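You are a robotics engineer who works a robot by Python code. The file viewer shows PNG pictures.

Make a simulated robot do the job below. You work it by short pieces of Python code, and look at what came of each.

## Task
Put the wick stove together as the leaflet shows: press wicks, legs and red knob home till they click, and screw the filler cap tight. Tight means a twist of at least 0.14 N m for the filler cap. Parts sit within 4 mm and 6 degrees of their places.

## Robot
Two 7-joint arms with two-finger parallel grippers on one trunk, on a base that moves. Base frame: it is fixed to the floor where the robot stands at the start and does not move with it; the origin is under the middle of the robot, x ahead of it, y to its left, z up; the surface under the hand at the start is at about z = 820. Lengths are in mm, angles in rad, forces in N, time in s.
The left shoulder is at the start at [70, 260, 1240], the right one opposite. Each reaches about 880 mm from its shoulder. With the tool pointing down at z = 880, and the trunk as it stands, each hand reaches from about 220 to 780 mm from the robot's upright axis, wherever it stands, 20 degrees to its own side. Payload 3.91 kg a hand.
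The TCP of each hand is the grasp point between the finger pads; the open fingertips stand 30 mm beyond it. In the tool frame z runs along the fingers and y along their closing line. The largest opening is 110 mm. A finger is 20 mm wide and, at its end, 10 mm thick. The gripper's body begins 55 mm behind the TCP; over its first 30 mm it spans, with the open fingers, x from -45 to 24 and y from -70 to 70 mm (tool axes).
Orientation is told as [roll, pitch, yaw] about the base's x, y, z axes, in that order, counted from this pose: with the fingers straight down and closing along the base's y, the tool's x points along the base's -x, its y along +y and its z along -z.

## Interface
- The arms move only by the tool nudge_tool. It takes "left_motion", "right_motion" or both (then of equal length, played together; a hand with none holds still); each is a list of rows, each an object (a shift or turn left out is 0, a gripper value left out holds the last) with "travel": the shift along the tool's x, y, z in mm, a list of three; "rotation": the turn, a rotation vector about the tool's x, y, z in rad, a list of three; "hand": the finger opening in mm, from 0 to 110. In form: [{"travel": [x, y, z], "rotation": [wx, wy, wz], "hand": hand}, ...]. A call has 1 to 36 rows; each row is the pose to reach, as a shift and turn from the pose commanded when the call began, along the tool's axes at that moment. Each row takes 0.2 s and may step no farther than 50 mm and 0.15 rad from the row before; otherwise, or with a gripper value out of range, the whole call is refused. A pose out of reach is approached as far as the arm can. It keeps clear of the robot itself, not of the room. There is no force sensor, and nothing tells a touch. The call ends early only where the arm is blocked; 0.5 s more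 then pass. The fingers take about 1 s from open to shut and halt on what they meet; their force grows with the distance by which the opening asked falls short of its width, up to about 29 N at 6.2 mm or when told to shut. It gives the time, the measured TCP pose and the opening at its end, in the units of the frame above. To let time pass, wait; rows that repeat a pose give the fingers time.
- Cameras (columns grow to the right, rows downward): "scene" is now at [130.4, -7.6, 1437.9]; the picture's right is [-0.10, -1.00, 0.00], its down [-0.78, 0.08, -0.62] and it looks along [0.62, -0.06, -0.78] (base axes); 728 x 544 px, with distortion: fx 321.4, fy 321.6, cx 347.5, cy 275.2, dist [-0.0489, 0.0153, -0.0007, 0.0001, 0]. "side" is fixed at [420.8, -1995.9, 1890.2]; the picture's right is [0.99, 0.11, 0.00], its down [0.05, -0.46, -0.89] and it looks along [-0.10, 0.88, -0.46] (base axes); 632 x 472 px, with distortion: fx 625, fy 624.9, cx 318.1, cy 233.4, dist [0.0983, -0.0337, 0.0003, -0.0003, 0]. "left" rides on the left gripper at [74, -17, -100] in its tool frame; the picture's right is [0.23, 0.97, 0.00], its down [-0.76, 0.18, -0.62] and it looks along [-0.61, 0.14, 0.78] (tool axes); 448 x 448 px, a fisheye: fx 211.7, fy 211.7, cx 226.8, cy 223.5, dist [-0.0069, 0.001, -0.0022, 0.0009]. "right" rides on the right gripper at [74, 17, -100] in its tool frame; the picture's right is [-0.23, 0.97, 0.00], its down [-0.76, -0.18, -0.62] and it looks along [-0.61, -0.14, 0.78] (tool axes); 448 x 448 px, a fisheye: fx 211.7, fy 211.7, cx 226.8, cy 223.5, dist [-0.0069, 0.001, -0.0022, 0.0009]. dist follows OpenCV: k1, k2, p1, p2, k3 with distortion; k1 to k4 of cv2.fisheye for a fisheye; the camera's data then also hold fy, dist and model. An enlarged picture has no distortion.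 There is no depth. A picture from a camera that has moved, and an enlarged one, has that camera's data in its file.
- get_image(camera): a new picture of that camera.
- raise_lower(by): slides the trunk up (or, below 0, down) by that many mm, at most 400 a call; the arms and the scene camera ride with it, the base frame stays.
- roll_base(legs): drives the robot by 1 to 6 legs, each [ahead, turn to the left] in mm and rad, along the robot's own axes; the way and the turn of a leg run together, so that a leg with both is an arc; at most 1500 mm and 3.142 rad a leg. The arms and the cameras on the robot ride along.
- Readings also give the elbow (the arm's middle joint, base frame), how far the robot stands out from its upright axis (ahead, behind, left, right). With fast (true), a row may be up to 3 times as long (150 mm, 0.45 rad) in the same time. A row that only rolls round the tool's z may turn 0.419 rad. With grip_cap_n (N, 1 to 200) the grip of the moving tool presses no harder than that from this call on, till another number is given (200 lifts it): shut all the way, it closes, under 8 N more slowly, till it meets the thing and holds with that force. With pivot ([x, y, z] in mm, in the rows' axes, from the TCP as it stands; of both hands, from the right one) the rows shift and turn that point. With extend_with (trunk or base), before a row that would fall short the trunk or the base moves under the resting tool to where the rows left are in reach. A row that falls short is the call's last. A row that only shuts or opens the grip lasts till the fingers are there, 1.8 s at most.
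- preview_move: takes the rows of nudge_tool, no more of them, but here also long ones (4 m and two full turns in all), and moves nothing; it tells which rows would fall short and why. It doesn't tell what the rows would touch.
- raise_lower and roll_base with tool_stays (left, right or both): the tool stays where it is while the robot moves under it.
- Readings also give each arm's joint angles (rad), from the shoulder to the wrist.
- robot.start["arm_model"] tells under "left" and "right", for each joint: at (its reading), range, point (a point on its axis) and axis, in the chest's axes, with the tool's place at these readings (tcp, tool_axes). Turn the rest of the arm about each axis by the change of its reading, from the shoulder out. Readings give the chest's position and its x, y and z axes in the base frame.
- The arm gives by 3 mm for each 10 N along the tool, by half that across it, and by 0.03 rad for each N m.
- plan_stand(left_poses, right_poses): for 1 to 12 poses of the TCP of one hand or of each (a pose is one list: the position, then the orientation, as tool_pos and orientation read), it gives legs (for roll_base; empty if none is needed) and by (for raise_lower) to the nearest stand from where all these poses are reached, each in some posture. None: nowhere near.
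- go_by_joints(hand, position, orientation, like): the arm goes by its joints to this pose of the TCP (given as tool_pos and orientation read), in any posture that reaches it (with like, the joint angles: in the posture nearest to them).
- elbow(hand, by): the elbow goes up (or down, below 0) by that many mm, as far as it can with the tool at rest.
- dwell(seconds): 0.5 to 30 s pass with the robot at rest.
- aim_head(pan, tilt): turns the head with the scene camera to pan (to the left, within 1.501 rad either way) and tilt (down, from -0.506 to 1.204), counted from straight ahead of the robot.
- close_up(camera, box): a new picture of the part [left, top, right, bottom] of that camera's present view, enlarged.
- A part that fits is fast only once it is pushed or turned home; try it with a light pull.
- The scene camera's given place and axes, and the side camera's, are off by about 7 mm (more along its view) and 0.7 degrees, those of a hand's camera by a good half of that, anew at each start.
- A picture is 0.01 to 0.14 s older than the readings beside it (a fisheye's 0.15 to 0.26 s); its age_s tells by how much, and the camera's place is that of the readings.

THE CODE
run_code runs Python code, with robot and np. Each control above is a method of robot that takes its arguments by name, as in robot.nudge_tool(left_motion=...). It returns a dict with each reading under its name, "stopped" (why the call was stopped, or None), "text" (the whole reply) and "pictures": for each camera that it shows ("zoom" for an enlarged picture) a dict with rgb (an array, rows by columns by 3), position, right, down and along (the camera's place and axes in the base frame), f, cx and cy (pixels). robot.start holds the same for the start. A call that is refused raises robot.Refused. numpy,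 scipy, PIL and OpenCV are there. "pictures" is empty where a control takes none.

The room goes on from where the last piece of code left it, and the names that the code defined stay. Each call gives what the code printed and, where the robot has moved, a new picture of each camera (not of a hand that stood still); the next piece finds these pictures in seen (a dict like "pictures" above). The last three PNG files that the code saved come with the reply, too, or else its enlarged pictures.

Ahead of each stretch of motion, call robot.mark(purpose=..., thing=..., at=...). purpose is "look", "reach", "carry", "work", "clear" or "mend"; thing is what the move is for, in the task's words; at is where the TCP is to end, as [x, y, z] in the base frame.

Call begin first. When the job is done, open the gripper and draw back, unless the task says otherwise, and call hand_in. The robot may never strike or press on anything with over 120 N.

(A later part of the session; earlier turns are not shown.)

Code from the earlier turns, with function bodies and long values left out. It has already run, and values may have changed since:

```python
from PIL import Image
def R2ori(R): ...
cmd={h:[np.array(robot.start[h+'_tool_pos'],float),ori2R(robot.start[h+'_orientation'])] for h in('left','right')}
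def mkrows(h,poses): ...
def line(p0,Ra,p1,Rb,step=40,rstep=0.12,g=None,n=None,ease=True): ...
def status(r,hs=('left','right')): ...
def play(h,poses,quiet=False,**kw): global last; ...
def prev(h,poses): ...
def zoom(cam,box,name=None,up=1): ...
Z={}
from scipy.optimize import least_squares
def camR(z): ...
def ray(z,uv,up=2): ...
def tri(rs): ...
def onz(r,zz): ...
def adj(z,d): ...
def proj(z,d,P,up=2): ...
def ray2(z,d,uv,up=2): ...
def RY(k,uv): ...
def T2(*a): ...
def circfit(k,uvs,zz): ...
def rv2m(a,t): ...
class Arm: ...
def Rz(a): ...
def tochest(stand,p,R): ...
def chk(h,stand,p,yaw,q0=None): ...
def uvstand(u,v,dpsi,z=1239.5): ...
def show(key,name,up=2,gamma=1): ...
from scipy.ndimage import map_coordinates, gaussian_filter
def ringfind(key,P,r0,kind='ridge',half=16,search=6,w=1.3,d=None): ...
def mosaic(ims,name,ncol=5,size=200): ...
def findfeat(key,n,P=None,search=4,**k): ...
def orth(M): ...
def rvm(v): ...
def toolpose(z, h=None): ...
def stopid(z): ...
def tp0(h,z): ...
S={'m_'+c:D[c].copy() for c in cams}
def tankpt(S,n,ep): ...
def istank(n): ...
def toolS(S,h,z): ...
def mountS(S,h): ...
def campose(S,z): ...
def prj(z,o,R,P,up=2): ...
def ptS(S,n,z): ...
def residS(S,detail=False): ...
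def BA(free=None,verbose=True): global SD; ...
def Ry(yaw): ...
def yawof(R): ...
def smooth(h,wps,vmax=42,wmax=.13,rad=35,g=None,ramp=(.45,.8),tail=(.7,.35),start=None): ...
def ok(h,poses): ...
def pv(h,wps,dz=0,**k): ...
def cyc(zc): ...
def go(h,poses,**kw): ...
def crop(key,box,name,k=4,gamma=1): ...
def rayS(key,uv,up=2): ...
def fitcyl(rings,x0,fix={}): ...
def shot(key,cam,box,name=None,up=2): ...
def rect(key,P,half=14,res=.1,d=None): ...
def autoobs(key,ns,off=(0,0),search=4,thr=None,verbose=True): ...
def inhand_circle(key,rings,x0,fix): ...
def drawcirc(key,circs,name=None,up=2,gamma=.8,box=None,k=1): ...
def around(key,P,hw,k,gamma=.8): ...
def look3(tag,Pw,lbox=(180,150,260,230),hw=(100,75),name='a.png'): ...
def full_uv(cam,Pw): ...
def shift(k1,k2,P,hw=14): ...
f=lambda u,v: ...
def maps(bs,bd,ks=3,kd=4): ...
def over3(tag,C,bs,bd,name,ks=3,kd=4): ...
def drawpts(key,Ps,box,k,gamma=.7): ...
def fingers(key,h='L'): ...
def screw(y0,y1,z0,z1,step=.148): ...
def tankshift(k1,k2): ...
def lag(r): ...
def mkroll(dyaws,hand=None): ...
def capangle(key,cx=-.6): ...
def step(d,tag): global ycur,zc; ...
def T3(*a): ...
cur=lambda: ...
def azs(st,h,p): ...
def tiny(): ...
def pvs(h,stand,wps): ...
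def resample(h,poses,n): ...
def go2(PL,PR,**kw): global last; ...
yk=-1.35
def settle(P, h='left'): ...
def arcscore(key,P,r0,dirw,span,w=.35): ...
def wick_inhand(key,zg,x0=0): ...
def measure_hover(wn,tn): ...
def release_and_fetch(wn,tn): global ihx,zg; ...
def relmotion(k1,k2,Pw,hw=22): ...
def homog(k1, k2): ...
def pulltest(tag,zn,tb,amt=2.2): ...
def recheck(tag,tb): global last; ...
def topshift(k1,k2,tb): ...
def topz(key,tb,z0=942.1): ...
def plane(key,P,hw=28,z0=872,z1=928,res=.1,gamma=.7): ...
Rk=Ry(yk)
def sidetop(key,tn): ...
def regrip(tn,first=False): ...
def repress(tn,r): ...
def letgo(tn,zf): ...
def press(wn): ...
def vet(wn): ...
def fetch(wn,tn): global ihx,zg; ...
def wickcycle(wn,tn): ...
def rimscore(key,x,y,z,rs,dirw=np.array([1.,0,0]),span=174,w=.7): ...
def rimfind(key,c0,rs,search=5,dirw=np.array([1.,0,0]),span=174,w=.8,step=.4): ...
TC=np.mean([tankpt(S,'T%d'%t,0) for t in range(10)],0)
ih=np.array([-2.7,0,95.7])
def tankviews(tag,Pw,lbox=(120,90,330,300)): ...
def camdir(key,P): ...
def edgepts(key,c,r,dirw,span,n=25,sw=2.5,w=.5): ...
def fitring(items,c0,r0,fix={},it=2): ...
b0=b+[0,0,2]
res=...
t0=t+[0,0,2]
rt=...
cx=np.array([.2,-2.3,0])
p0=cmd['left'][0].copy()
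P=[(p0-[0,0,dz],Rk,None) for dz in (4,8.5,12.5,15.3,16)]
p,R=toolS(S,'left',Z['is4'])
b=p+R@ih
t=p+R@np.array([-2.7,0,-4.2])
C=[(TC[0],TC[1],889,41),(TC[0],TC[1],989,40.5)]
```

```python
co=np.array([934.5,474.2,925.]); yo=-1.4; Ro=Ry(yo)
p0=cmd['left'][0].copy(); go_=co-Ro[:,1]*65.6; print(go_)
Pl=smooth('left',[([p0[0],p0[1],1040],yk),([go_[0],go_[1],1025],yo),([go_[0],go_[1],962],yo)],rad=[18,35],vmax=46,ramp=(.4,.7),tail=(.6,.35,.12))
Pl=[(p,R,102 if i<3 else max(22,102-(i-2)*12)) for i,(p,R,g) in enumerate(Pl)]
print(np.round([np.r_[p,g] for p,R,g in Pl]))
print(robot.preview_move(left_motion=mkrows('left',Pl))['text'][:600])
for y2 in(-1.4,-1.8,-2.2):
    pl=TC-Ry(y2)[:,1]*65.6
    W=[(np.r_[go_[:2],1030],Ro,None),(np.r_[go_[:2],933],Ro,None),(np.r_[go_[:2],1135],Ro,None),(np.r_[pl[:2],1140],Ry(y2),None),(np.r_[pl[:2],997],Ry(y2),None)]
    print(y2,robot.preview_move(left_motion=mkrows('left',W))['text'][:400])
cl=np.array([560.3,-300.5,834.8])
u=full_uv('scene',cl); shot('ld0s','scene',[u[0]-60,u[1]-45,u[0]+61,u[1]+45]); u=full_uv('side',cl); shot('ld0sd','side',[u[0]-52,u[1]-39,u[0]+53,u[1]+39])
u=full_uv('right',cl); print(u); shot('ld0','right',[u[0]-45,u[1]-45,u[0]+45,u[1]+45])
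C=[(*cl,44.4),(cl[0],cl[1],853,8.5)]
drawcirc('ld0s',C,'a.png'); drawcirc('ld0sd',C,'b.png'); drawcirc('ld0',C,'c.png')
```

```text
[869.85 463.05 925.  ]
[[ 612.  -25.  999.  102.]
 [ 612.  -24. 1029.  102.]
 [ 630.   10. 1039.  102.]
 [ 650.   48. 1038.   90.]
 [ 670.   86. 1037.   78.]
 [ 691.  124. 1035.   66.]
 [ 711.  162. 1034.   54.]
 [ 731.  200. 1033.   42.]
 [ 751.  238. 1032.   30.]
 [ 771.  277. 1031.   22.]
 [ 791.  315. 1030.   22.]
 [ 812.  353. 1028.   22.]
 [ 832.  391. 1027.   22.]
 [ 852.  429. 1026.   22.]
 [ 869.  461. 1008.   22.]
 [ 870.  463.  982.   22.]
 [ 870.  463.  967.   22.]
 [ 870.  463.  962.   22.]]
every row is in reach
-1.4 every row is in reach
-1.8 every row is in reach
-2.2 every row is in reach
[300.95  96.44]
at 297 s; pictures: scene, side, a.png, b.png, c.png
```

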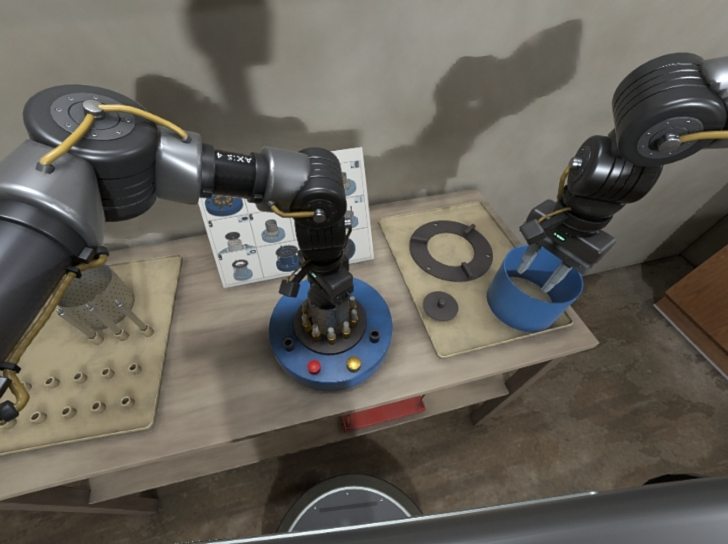

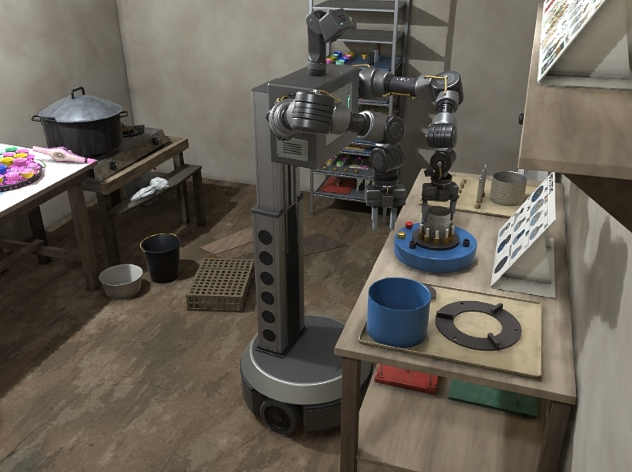

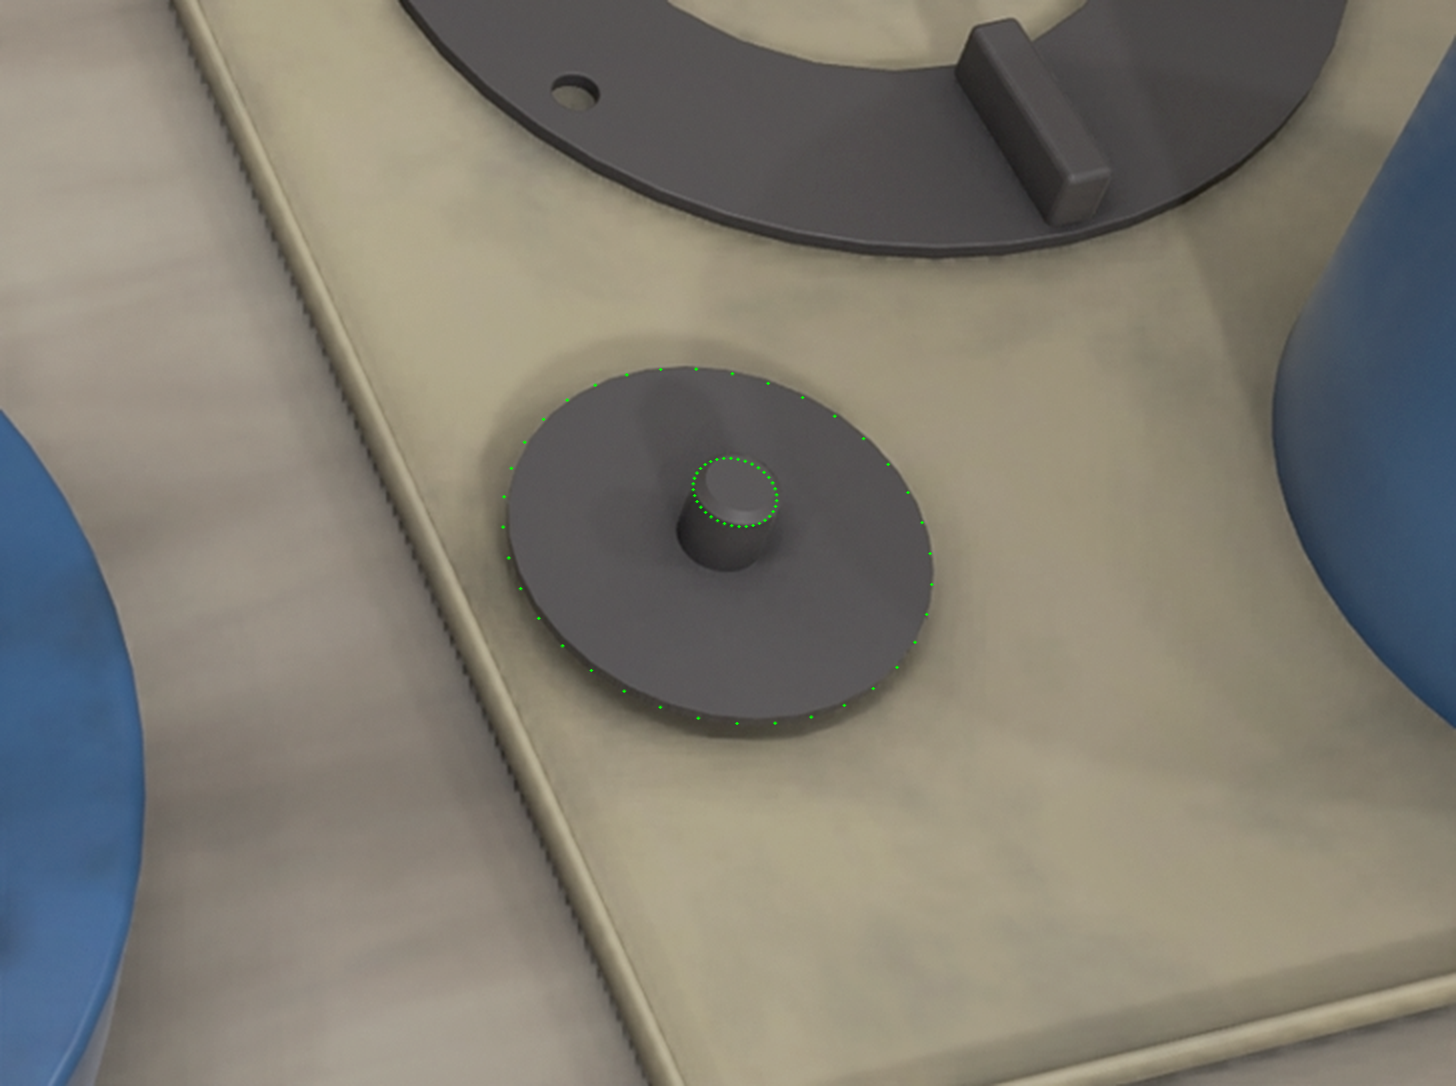

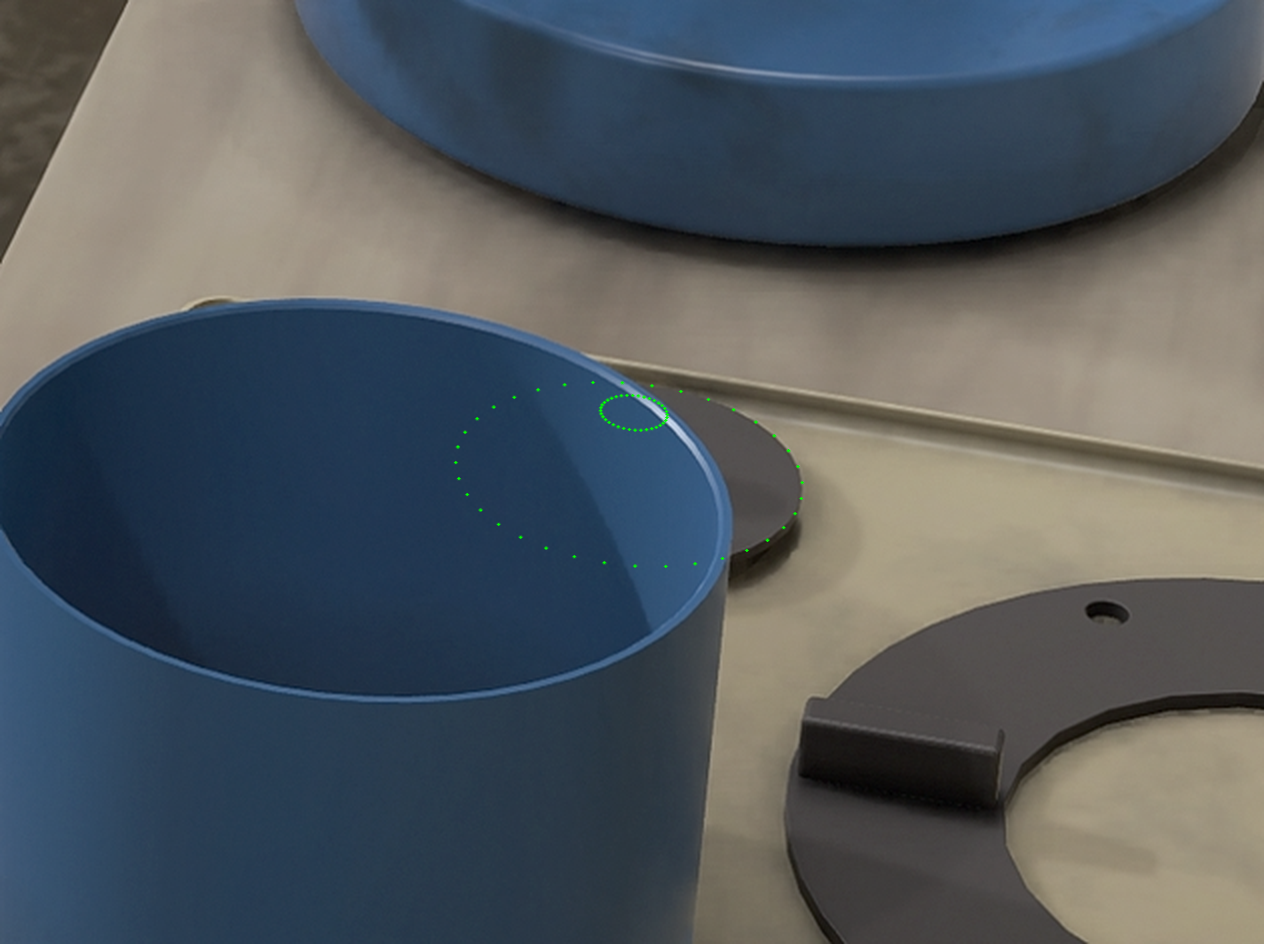

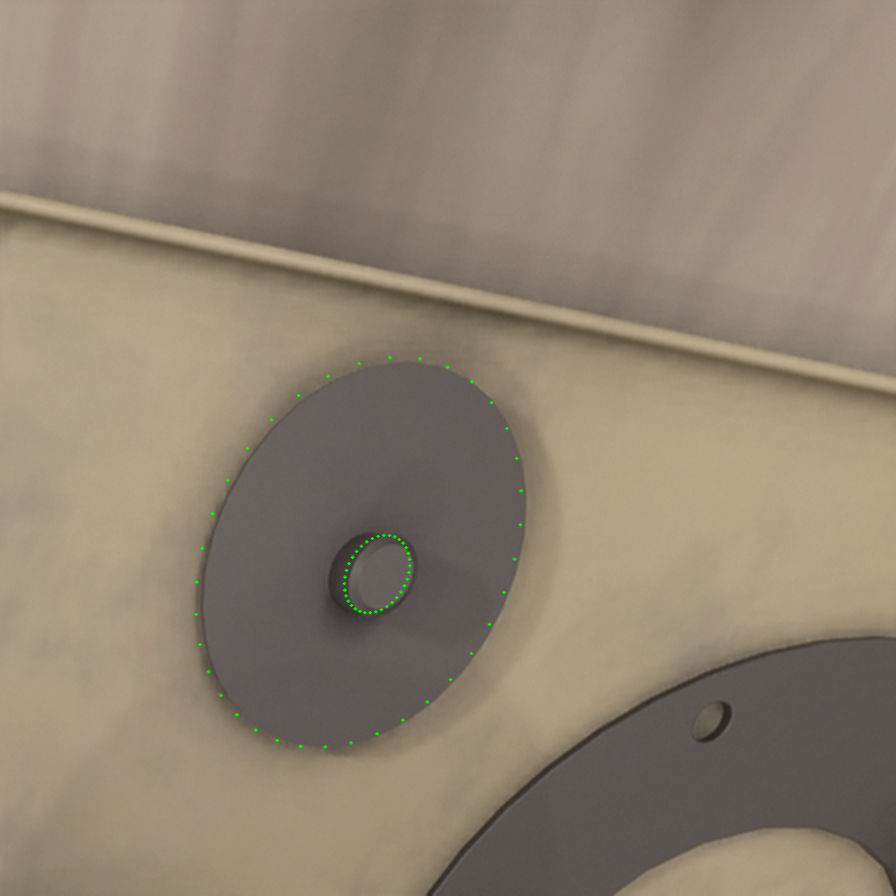

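```python
robot.mark(purpose='clear',thing='inner sleeve',at=[p0[0],p0[1],1040])
play('left',[(p0+[0,0,.8],Rk,None),(p0+[0,0,.8],Rk,102)],quiet=True)
robot.mark(purpose='reach',thing='outer sleeve',at=[go_[0],go_[1],933])
r=go('left',settle(Pl))
shot('os0','left',(150,60,400,310)); u=full_uv('side',co-[30,0,20]); shot('os0sd','side',[u[0]-52,u[1]-39,u[0]+53,u[1]+39])
drawcirc('os0',[(*co,67.1),(*co,64.1)],'a.png'); drawcirc('os0sd',[(*co,67.1)],'b.png')
Pw=np.array([TC[0],TC[1],940]); u=full_uv('scene',Pw); shot('is5s','scene',[u[0]-60,u[1]-45,u[0]+61,u[1]+45]); u=full_uv('side',Pw); shot('is5sd','side',[u[0]-52,u[1]-39,u[0]+53,u[1]+39])
C=[(TC[0],TC[1],889,41),(TC[0],TC[1],989,40.5)]
Image.fromarray(np.hstack([drawcirc('is5s',C,box=(300,100,1200,1000)),drawcirc('is5sd',C,box=(200,20,1100,920))])).save('c.png')
```

```text
left pos [869.4, 464.1, 961.4] ori [-0.001, 0.0, -1.4] grip 22.5 cmd [869.9 463.1 962. ] [ 0.   0.  -1.4] q [1.6, 0.763, -2.152, 0.901, -1.127, 0.356, 0.721] elb [643.5, 496.6, 1309.4]
clock 302.2 stopped None chest [135.7, 141.2, 1317.0]
at 302 s; pictures: scene, left, side, a.png, b.png, c.png
```

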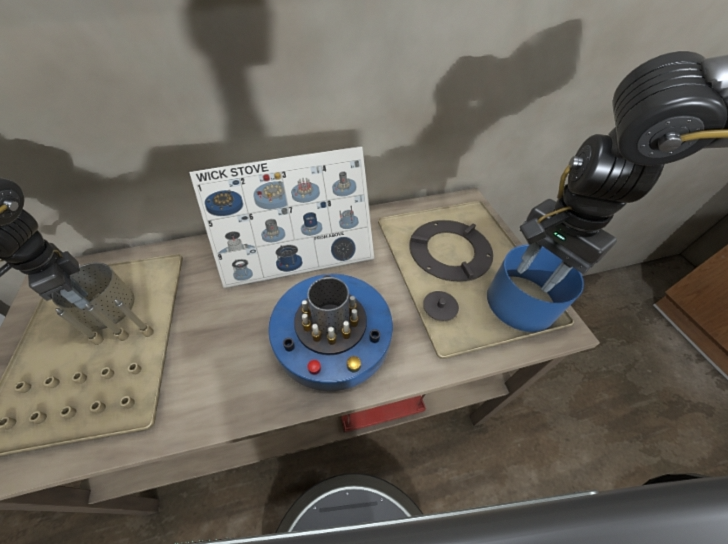

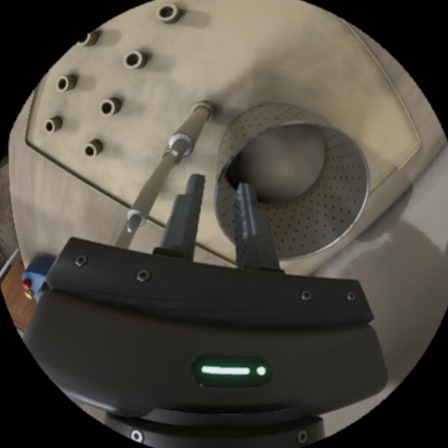

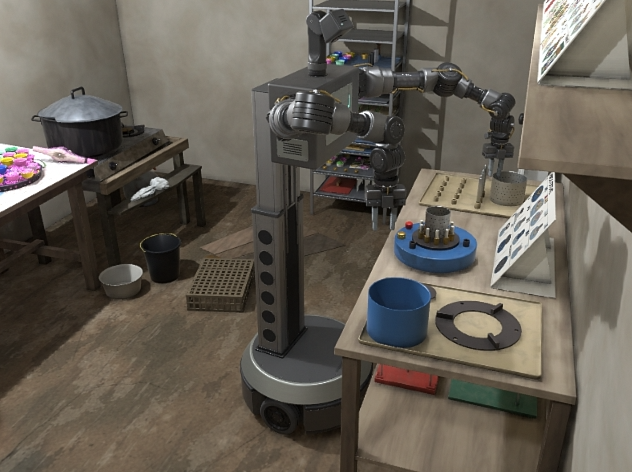

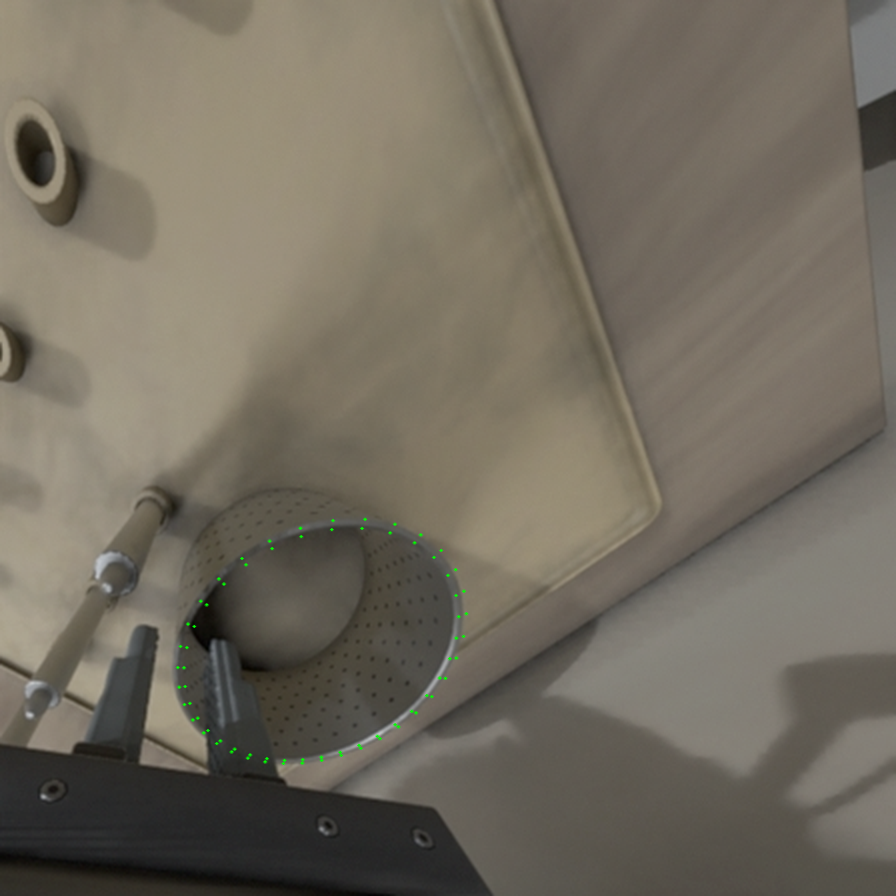

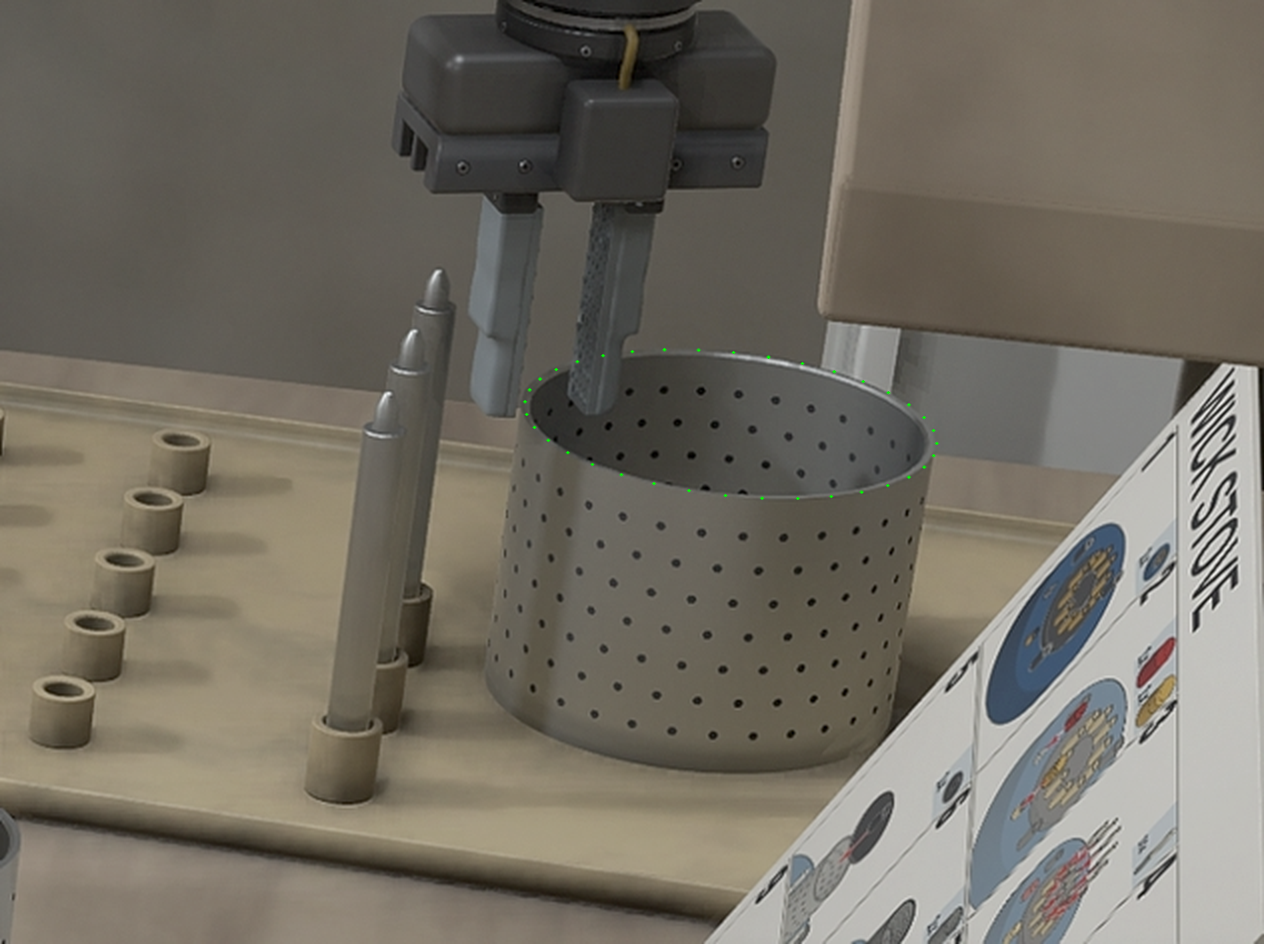

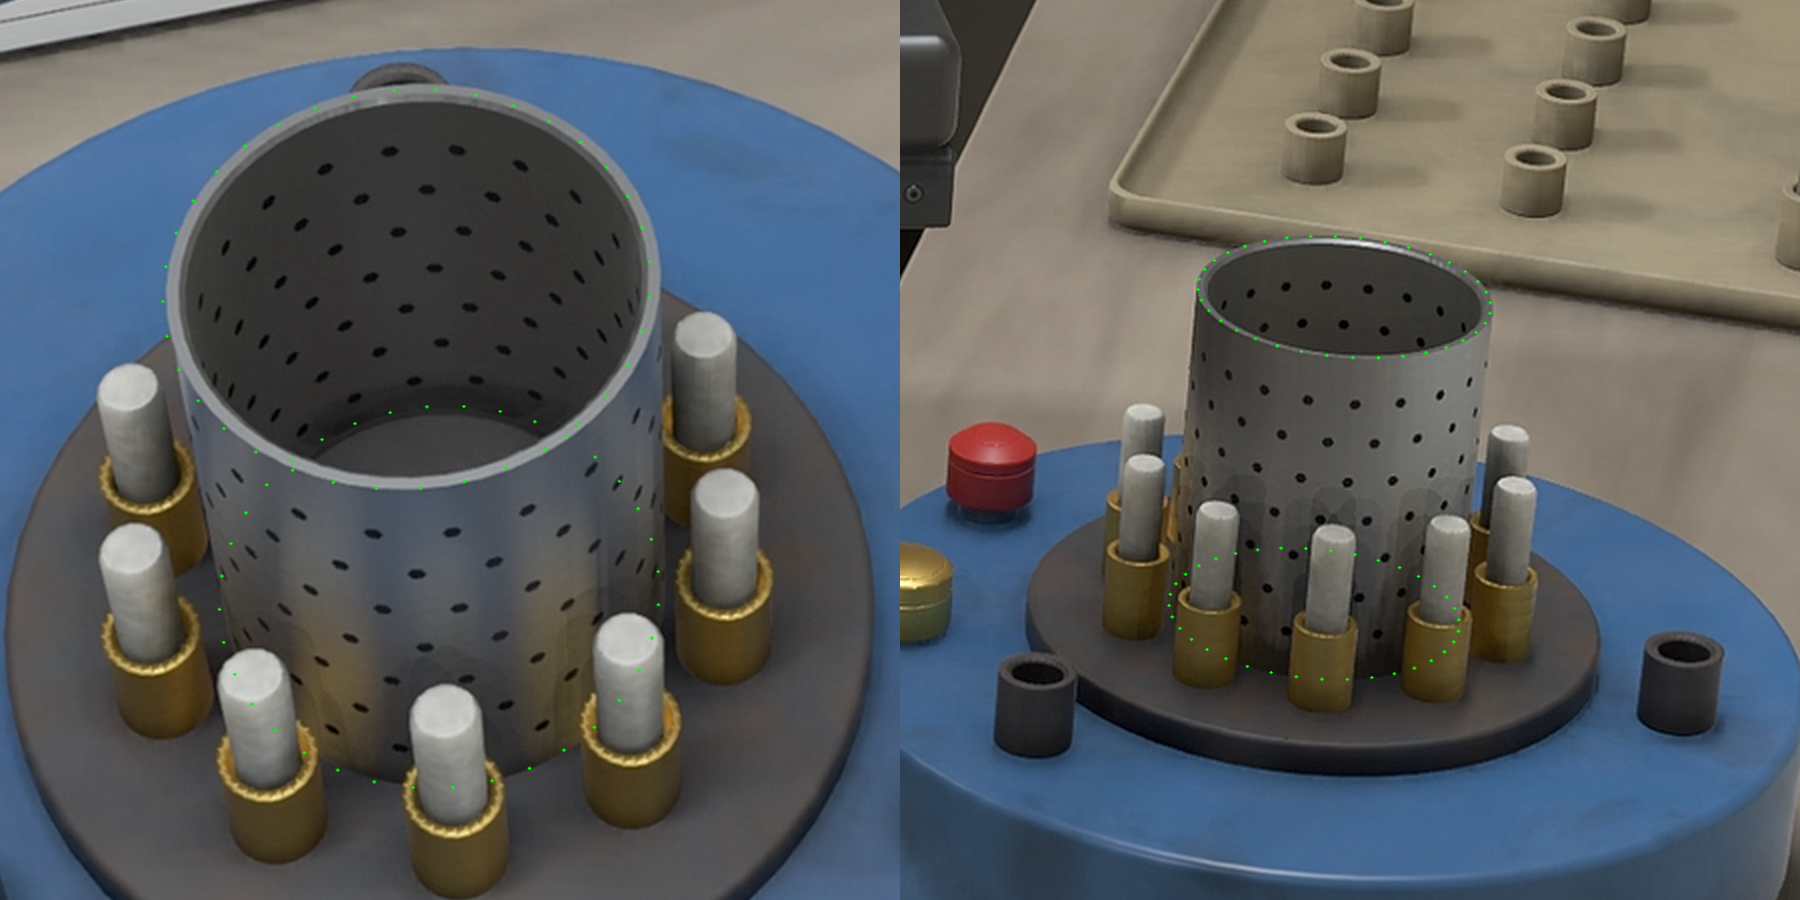

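```python
shot('os0','left',(200,105,380,285))
d1=camdir('os0',co); 
ro_=fitring([('os0',d1,100,2.5),('os0sd',-camdir('os0sd',co),50,2.5),('os0sd',camdir('os0sd',co),80,2)],co,67.1,fix=dict(z=924.6)); print(ro_)
c,sc=rimfind('os0',np.array([co[0],co[1],924.6]),[67.1,64.1],3,d1,130); print(c,sc)
for ro in (66.5,67,67.5,68):
    print(ro,rimfind('os0',np.array([co[0],co[1],924.6]),[ro,ro-3],3,d1,130,step=.6))
p,R=toolS(S,'left',Z['os0']); print('in tool',R.T@(c-p),p)
drawcirc('os0',[(*c,67.1),(*c,64.1)],'a.png',k=2,box=(0,100,896,896))
```

```text
(array([934.97, 474.09, 924.6 ]), 65.94633485815164, 0.41, 74)
[932.34 473.55 924.6 ] 0.2467474639415741
66.5 (array([932.3 , 474.81, 924.6 ]), np.float64(0.21442344784736633))
67 (array([932.32, 473.67, 924.6 ]), np.float64(0.2391856610774994))
67.5 (array([932.79, 473.33, 924.6 ]), np.float64(0.25375041365623474))
68 (array([933.16, 472.73, 924.6 ]), np.float64(0.22461149096488953))
in tool [-0.58 63.73 37.82] [869.49 463.3  962.5 ]
at 302 s; pictures: a.png
```

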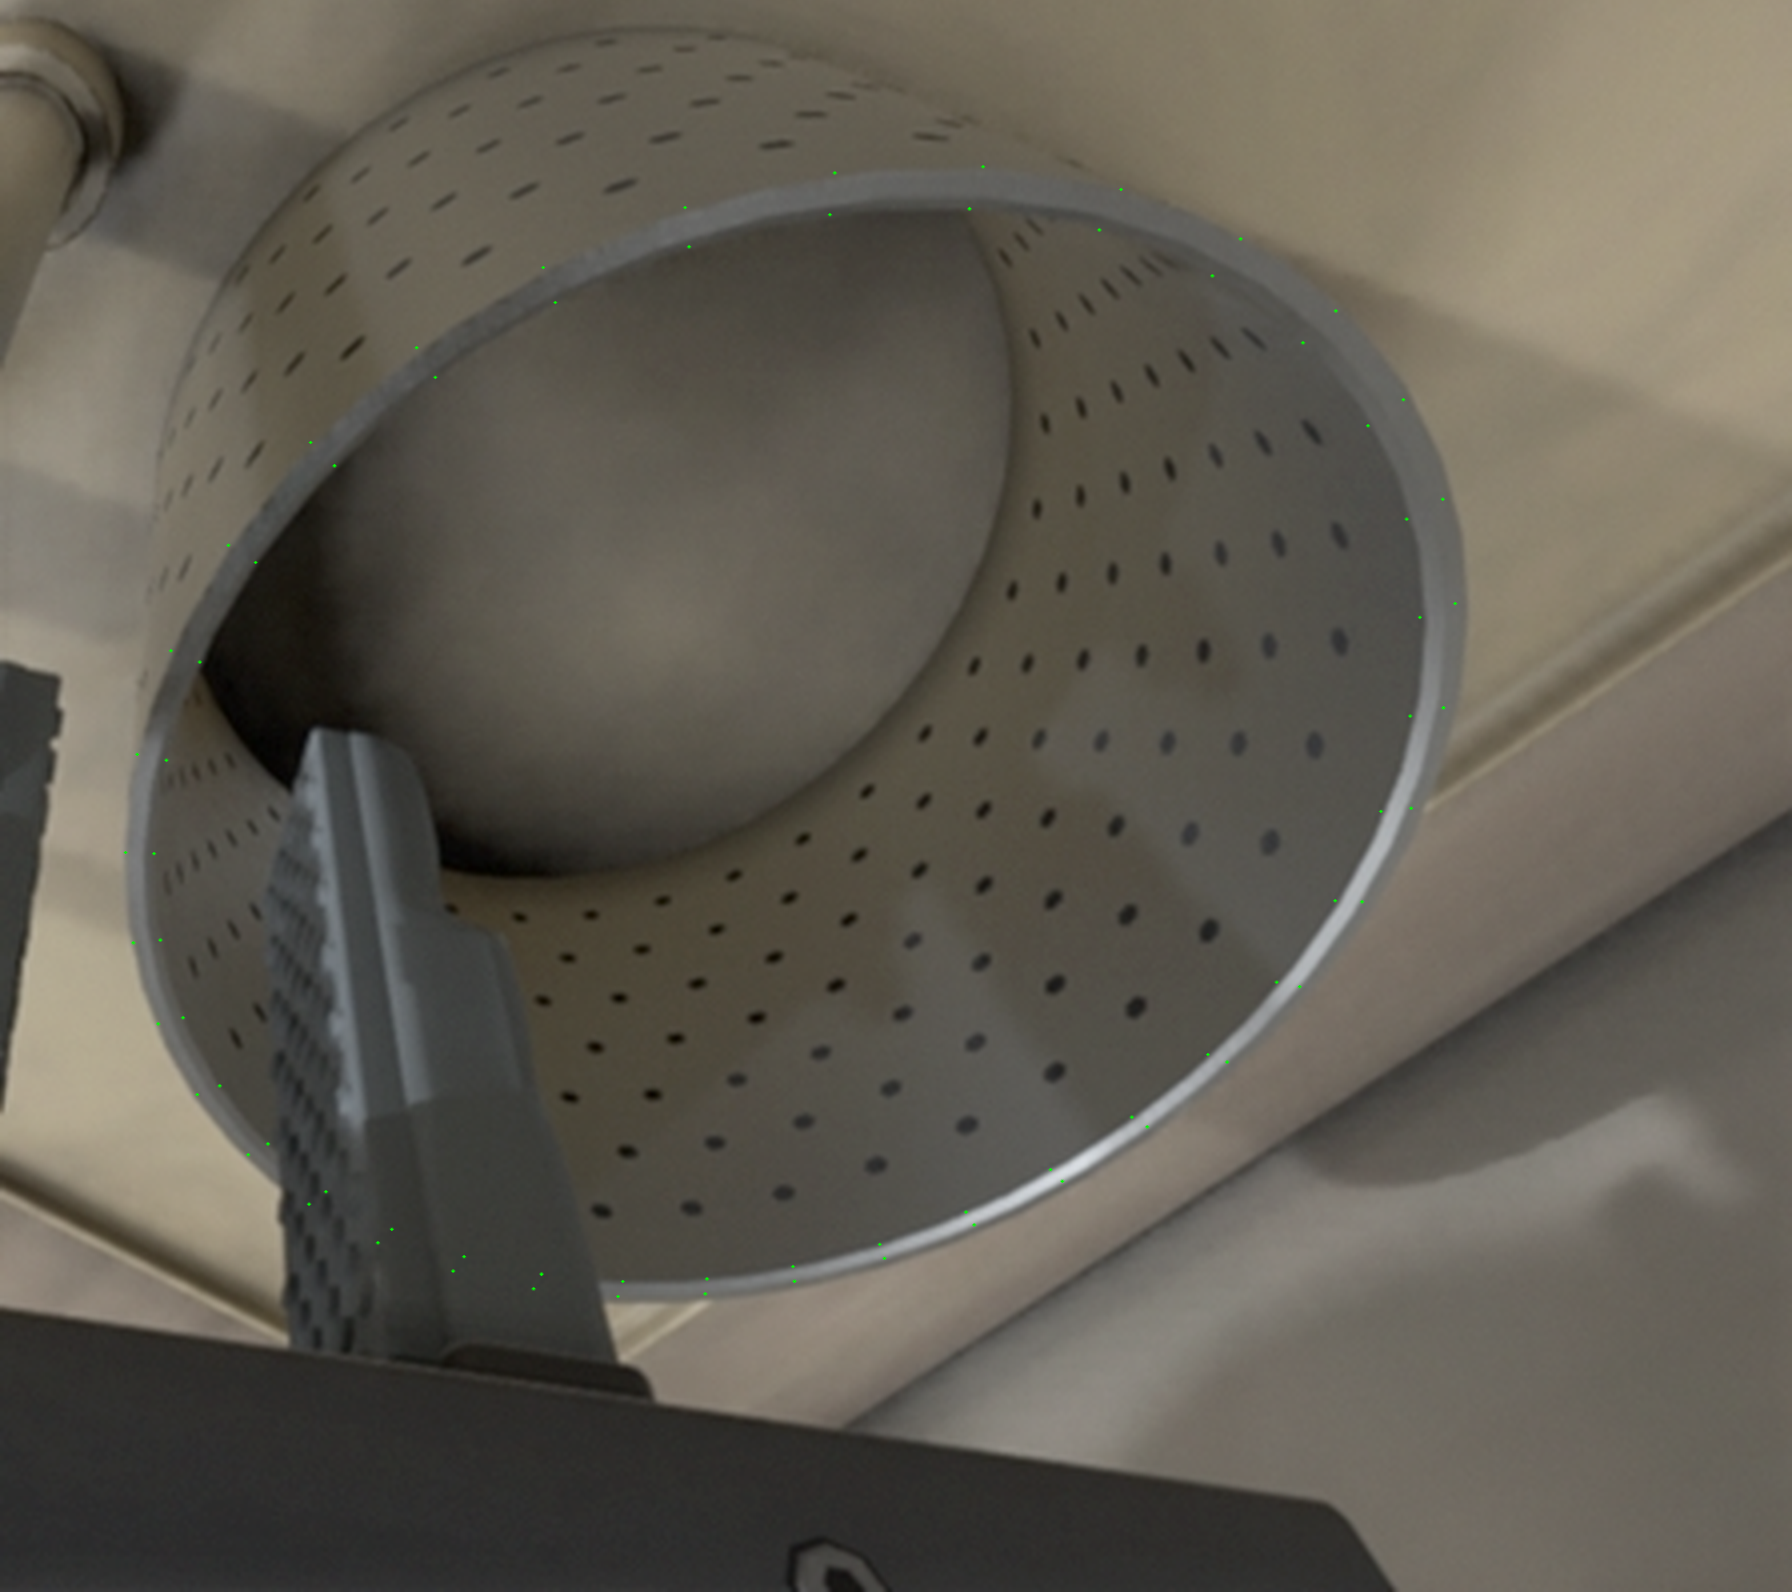

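```python
p0=cmd['left'][0].copy(); cx=Ro@np.array([-.8,-1.3,0])
P=[(p0+cx*min(1,dz/15)-[0,0,dz],Ro,g) for dz,g in ((8,18),(19,16),(27,16),(30.5,16))]; P.append((P[-1][0],Ro,0))
r=go('left',P); shot('os1','left',(205,115,395,305)); zo_grip=r['left_tool_pos'][2]
cl=np.array([561.2,-301.1,834.8]); yr=-1.4; Rr=Ry(yr)
robot.mark(purpose='reach',thing='lid',at=[cl[0],cl[1],868])
P=smooth('right',[([cl[0],cl[1],950],yr),([cl[0],cl[1],890],yr)],rad=40,g=34,vmax=44,ramp=(.4,.7),tail=(.6,.35,.12)); print(np.round([p for p,_,_ in P]))
r=go('right',settle(P,'right')); shot('ld1','right',(160,110,290,240))
p,R=toolS(S,'right',Z['ld1']); c,sc=rimfind('ld1',cl,[44],4,camdir('ld1',cl),120); print(c,sc,'in tool',R.T@(c-p),'tool',p)
drawcirc('ld1',[(*c,44),(c[0],c[1],853,7),(*c,9)],'a.png')
```

```text
left pos [867.8, 463.1, 931.4] ori [-0.001, 0.0, -1.4] grip 2.9 cmd [868.7 462.  931.5] [ 0.   0.  -1.4] q [1.531, 0.742, -2.143, 0.853, -1.077, 0.356, 0.719] elb [646.2, 491.3, 1285.3]
clock 303.9 stopped None chest [135.7, 141.5, 1317.0]
[[ 441. -341. 1088.]
 [ 460. -335. 1066.]
 [ 487. -326. 1035.]
 [ 514. -317. 1004.]
 [ 541. -308.  972.]
 [ 560. -302.  935.]
 [ 561. -301.  910.]
 [ 561. -301.  895.]
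 [ 561. -301.  890.]]
right pos [562.3, -302.8, 888.6] ori [0.001, 0.001, -1.404] grip 33.7 cmd [ 561.2 -301.1  890. ] [ 0.   0.  -1.4] q [1.548, 0.49, -2.192, 1.473, -0.935, 0.038, -2.646] elb [392.6, -388.5, 1293.3]
clock 306.4 stopped None chest [136.0, 141.7, 1318.5]
[ 562.17 -302.11  834.8 ] 0.2927123010158539 in tool [ 1.37 -0.71 54.61] tool [ 563.02 -303.4   889.41]
at 306 s; pictures: scene, right, left, side, a.png
```

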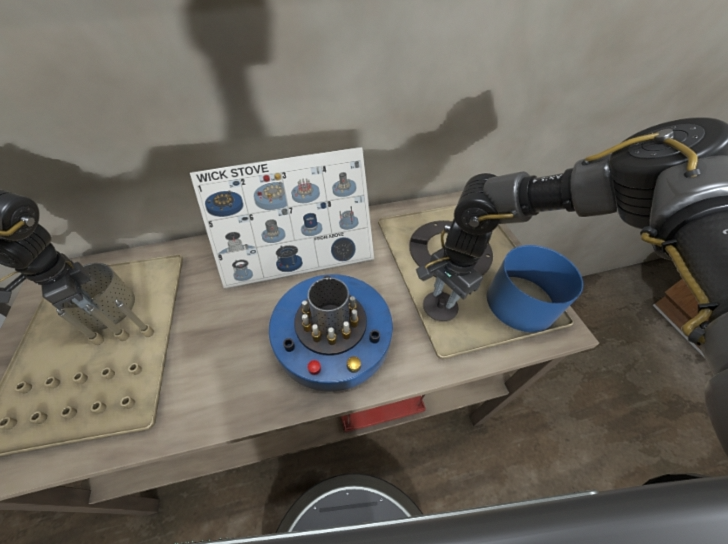

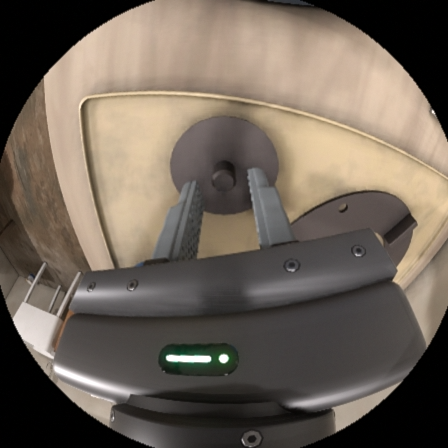

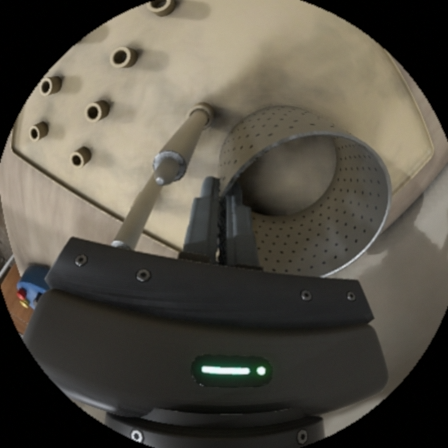

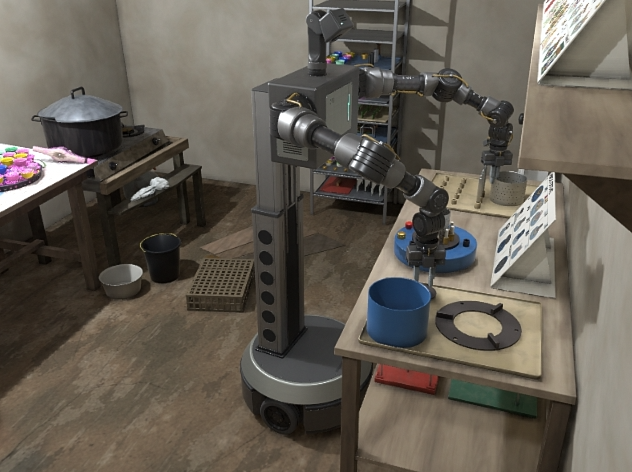

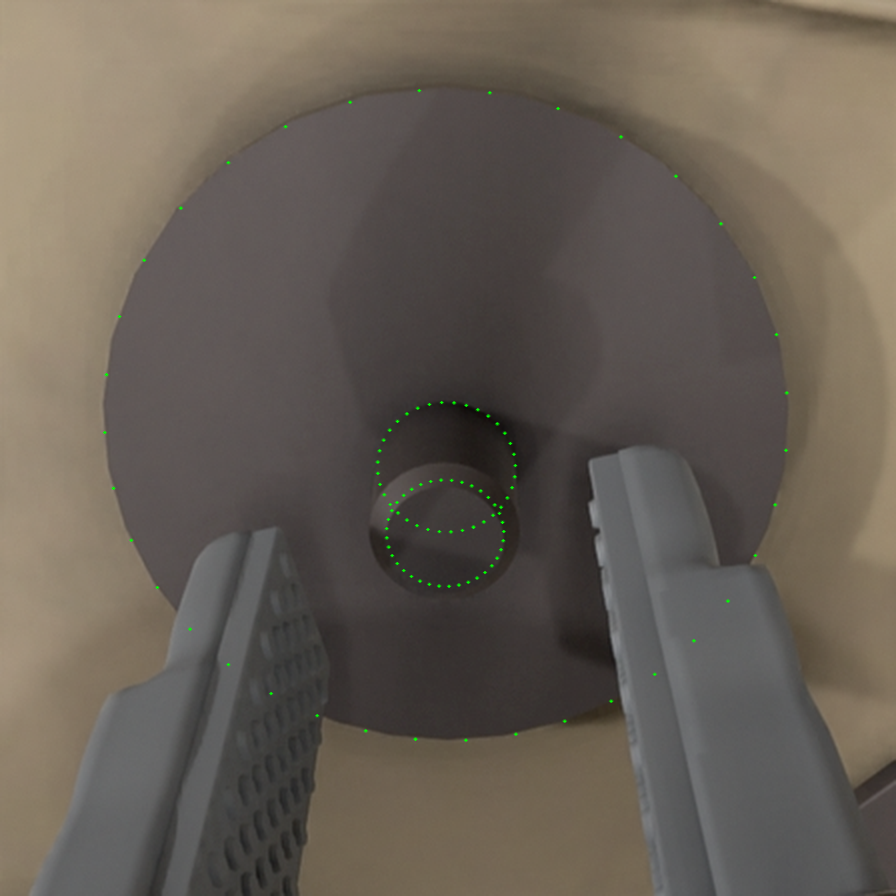

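```python
p0=cmd['right'][0].copy(); cx=Rr@np.array([.9,-.6,0])
P=[(p0+cx*min(1,dz/12)-[0,0,dz],Rr,g) for dz,g in ((7,30),(15,28),(20.5,28),(21.5,28))]; P.append((P[-1][0],Rr,0))
r=go('right',P); assert 15<r['right_grip_width']<19
shot('ld2','right',(150,105,300,255)); p,R=toolS(S,'right',Z['ld2']); c,sc=rimfind('ld2',cl,[44.2],4,camdir('ld2',cl),110); ihl=R.T@(c-p); print(c,sc,'in tool',ihl,'tool',p)
offR=p-cmd['right'][0]; print(offR)
tg=np.array([TC[0],TC[1],995+10.5])-Rr@ihl-np.array([1,-1,0]); p0=cmd['right'][0].copy()
robot.mark(purpose='carry',thing='lid',at=[TC[0],TC[1],1026])
P=smooth('right',[([p0[0],p0[1],960],yr),([tg[0]-15,tg[1]-110,1062],yr),([tg[0],tg[1],1058],yr),(tg,yr)],rad=[45,50,18],vmax=42,ramp=(.3,.6),tail=(.6,.35,.12)); print(np.round([p for p,_,_ in P]))
r=go('right',settle(P,'right')); hand='right'; tankviews('ld3',np.array([TC[0],TC[1],985]),(150,105,300,255))
p,R=toolS(S,'right',Z['ld3']); b=p+R@ihl; print('lid top',b)
C=[(*b,44.2),(TC[0]+.3,TC[1]-.3,989,40.8)]
drawcirc('ld3',C+[(*tankpt(S,'T%d'%k,0),7.7) for k in range(10)],'a.png'); drawcirc('ld3s',C,'b.png'); drawcirc('ld3sd',C,'c.png')
```

```text
right pos [560.9, -301.6, 867.4] ori [0.001, 0.001, -1.404] grip 17.1 cmd [ 560.5 -300.3  868.5] [ 0.   0.  -1.4] q [1.503, 0.473, -2.199, 1.429, -0.908, 0.026, -2.662] elb [390.9, -382.2, 1277.2]
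clock 307.9 stopped None chest [136.0, 141.7, 1318.5]
[ 561.73 -301.98  834.8 ] 0.33406463265419006 in tool [ 0.24 -0.19 33.02] tool [ 561.89 -302.22  867.82]
[ 1.43 -1.9  -0.68]
[[ 560. -300.  881.]
 [ 560. -300.  905.]
 [ 562. -295.  945.]
 [ 567. -272.  977.]
 [ 574. -238.  998.]
 [ 582. -204. 1019.]
 [ 590. -170. 1040.]
 [ 597. -133. 1055.]
 [ 603.  -94. 1060.]
 [ 609.  -54. 1059.]
 [ 612.  -30. 1056.]
 [ 612.  -25. 1043.]
 [ 612.  -25. 1039.]]
right pos [614.6, -27.2, 1038.2] ori [-0.001, 0.001, -1.404] grip 17.0 cmd [ 612.4  -25.4 1038.5] [ 0.   0.  -1.4] q [1.759, -0.037, -1.939, 1.522, -1.203, 0.206, -2.086] elb [477.8, -207.1, 1378.8]
clock 310.9 stopped None chest [137.1, 141.4, 1318.9]
lid top [ 614.51  -27.56 1005.68]
at 311 s; pictures: scene, right, side, a.png, b.png, c.png
```

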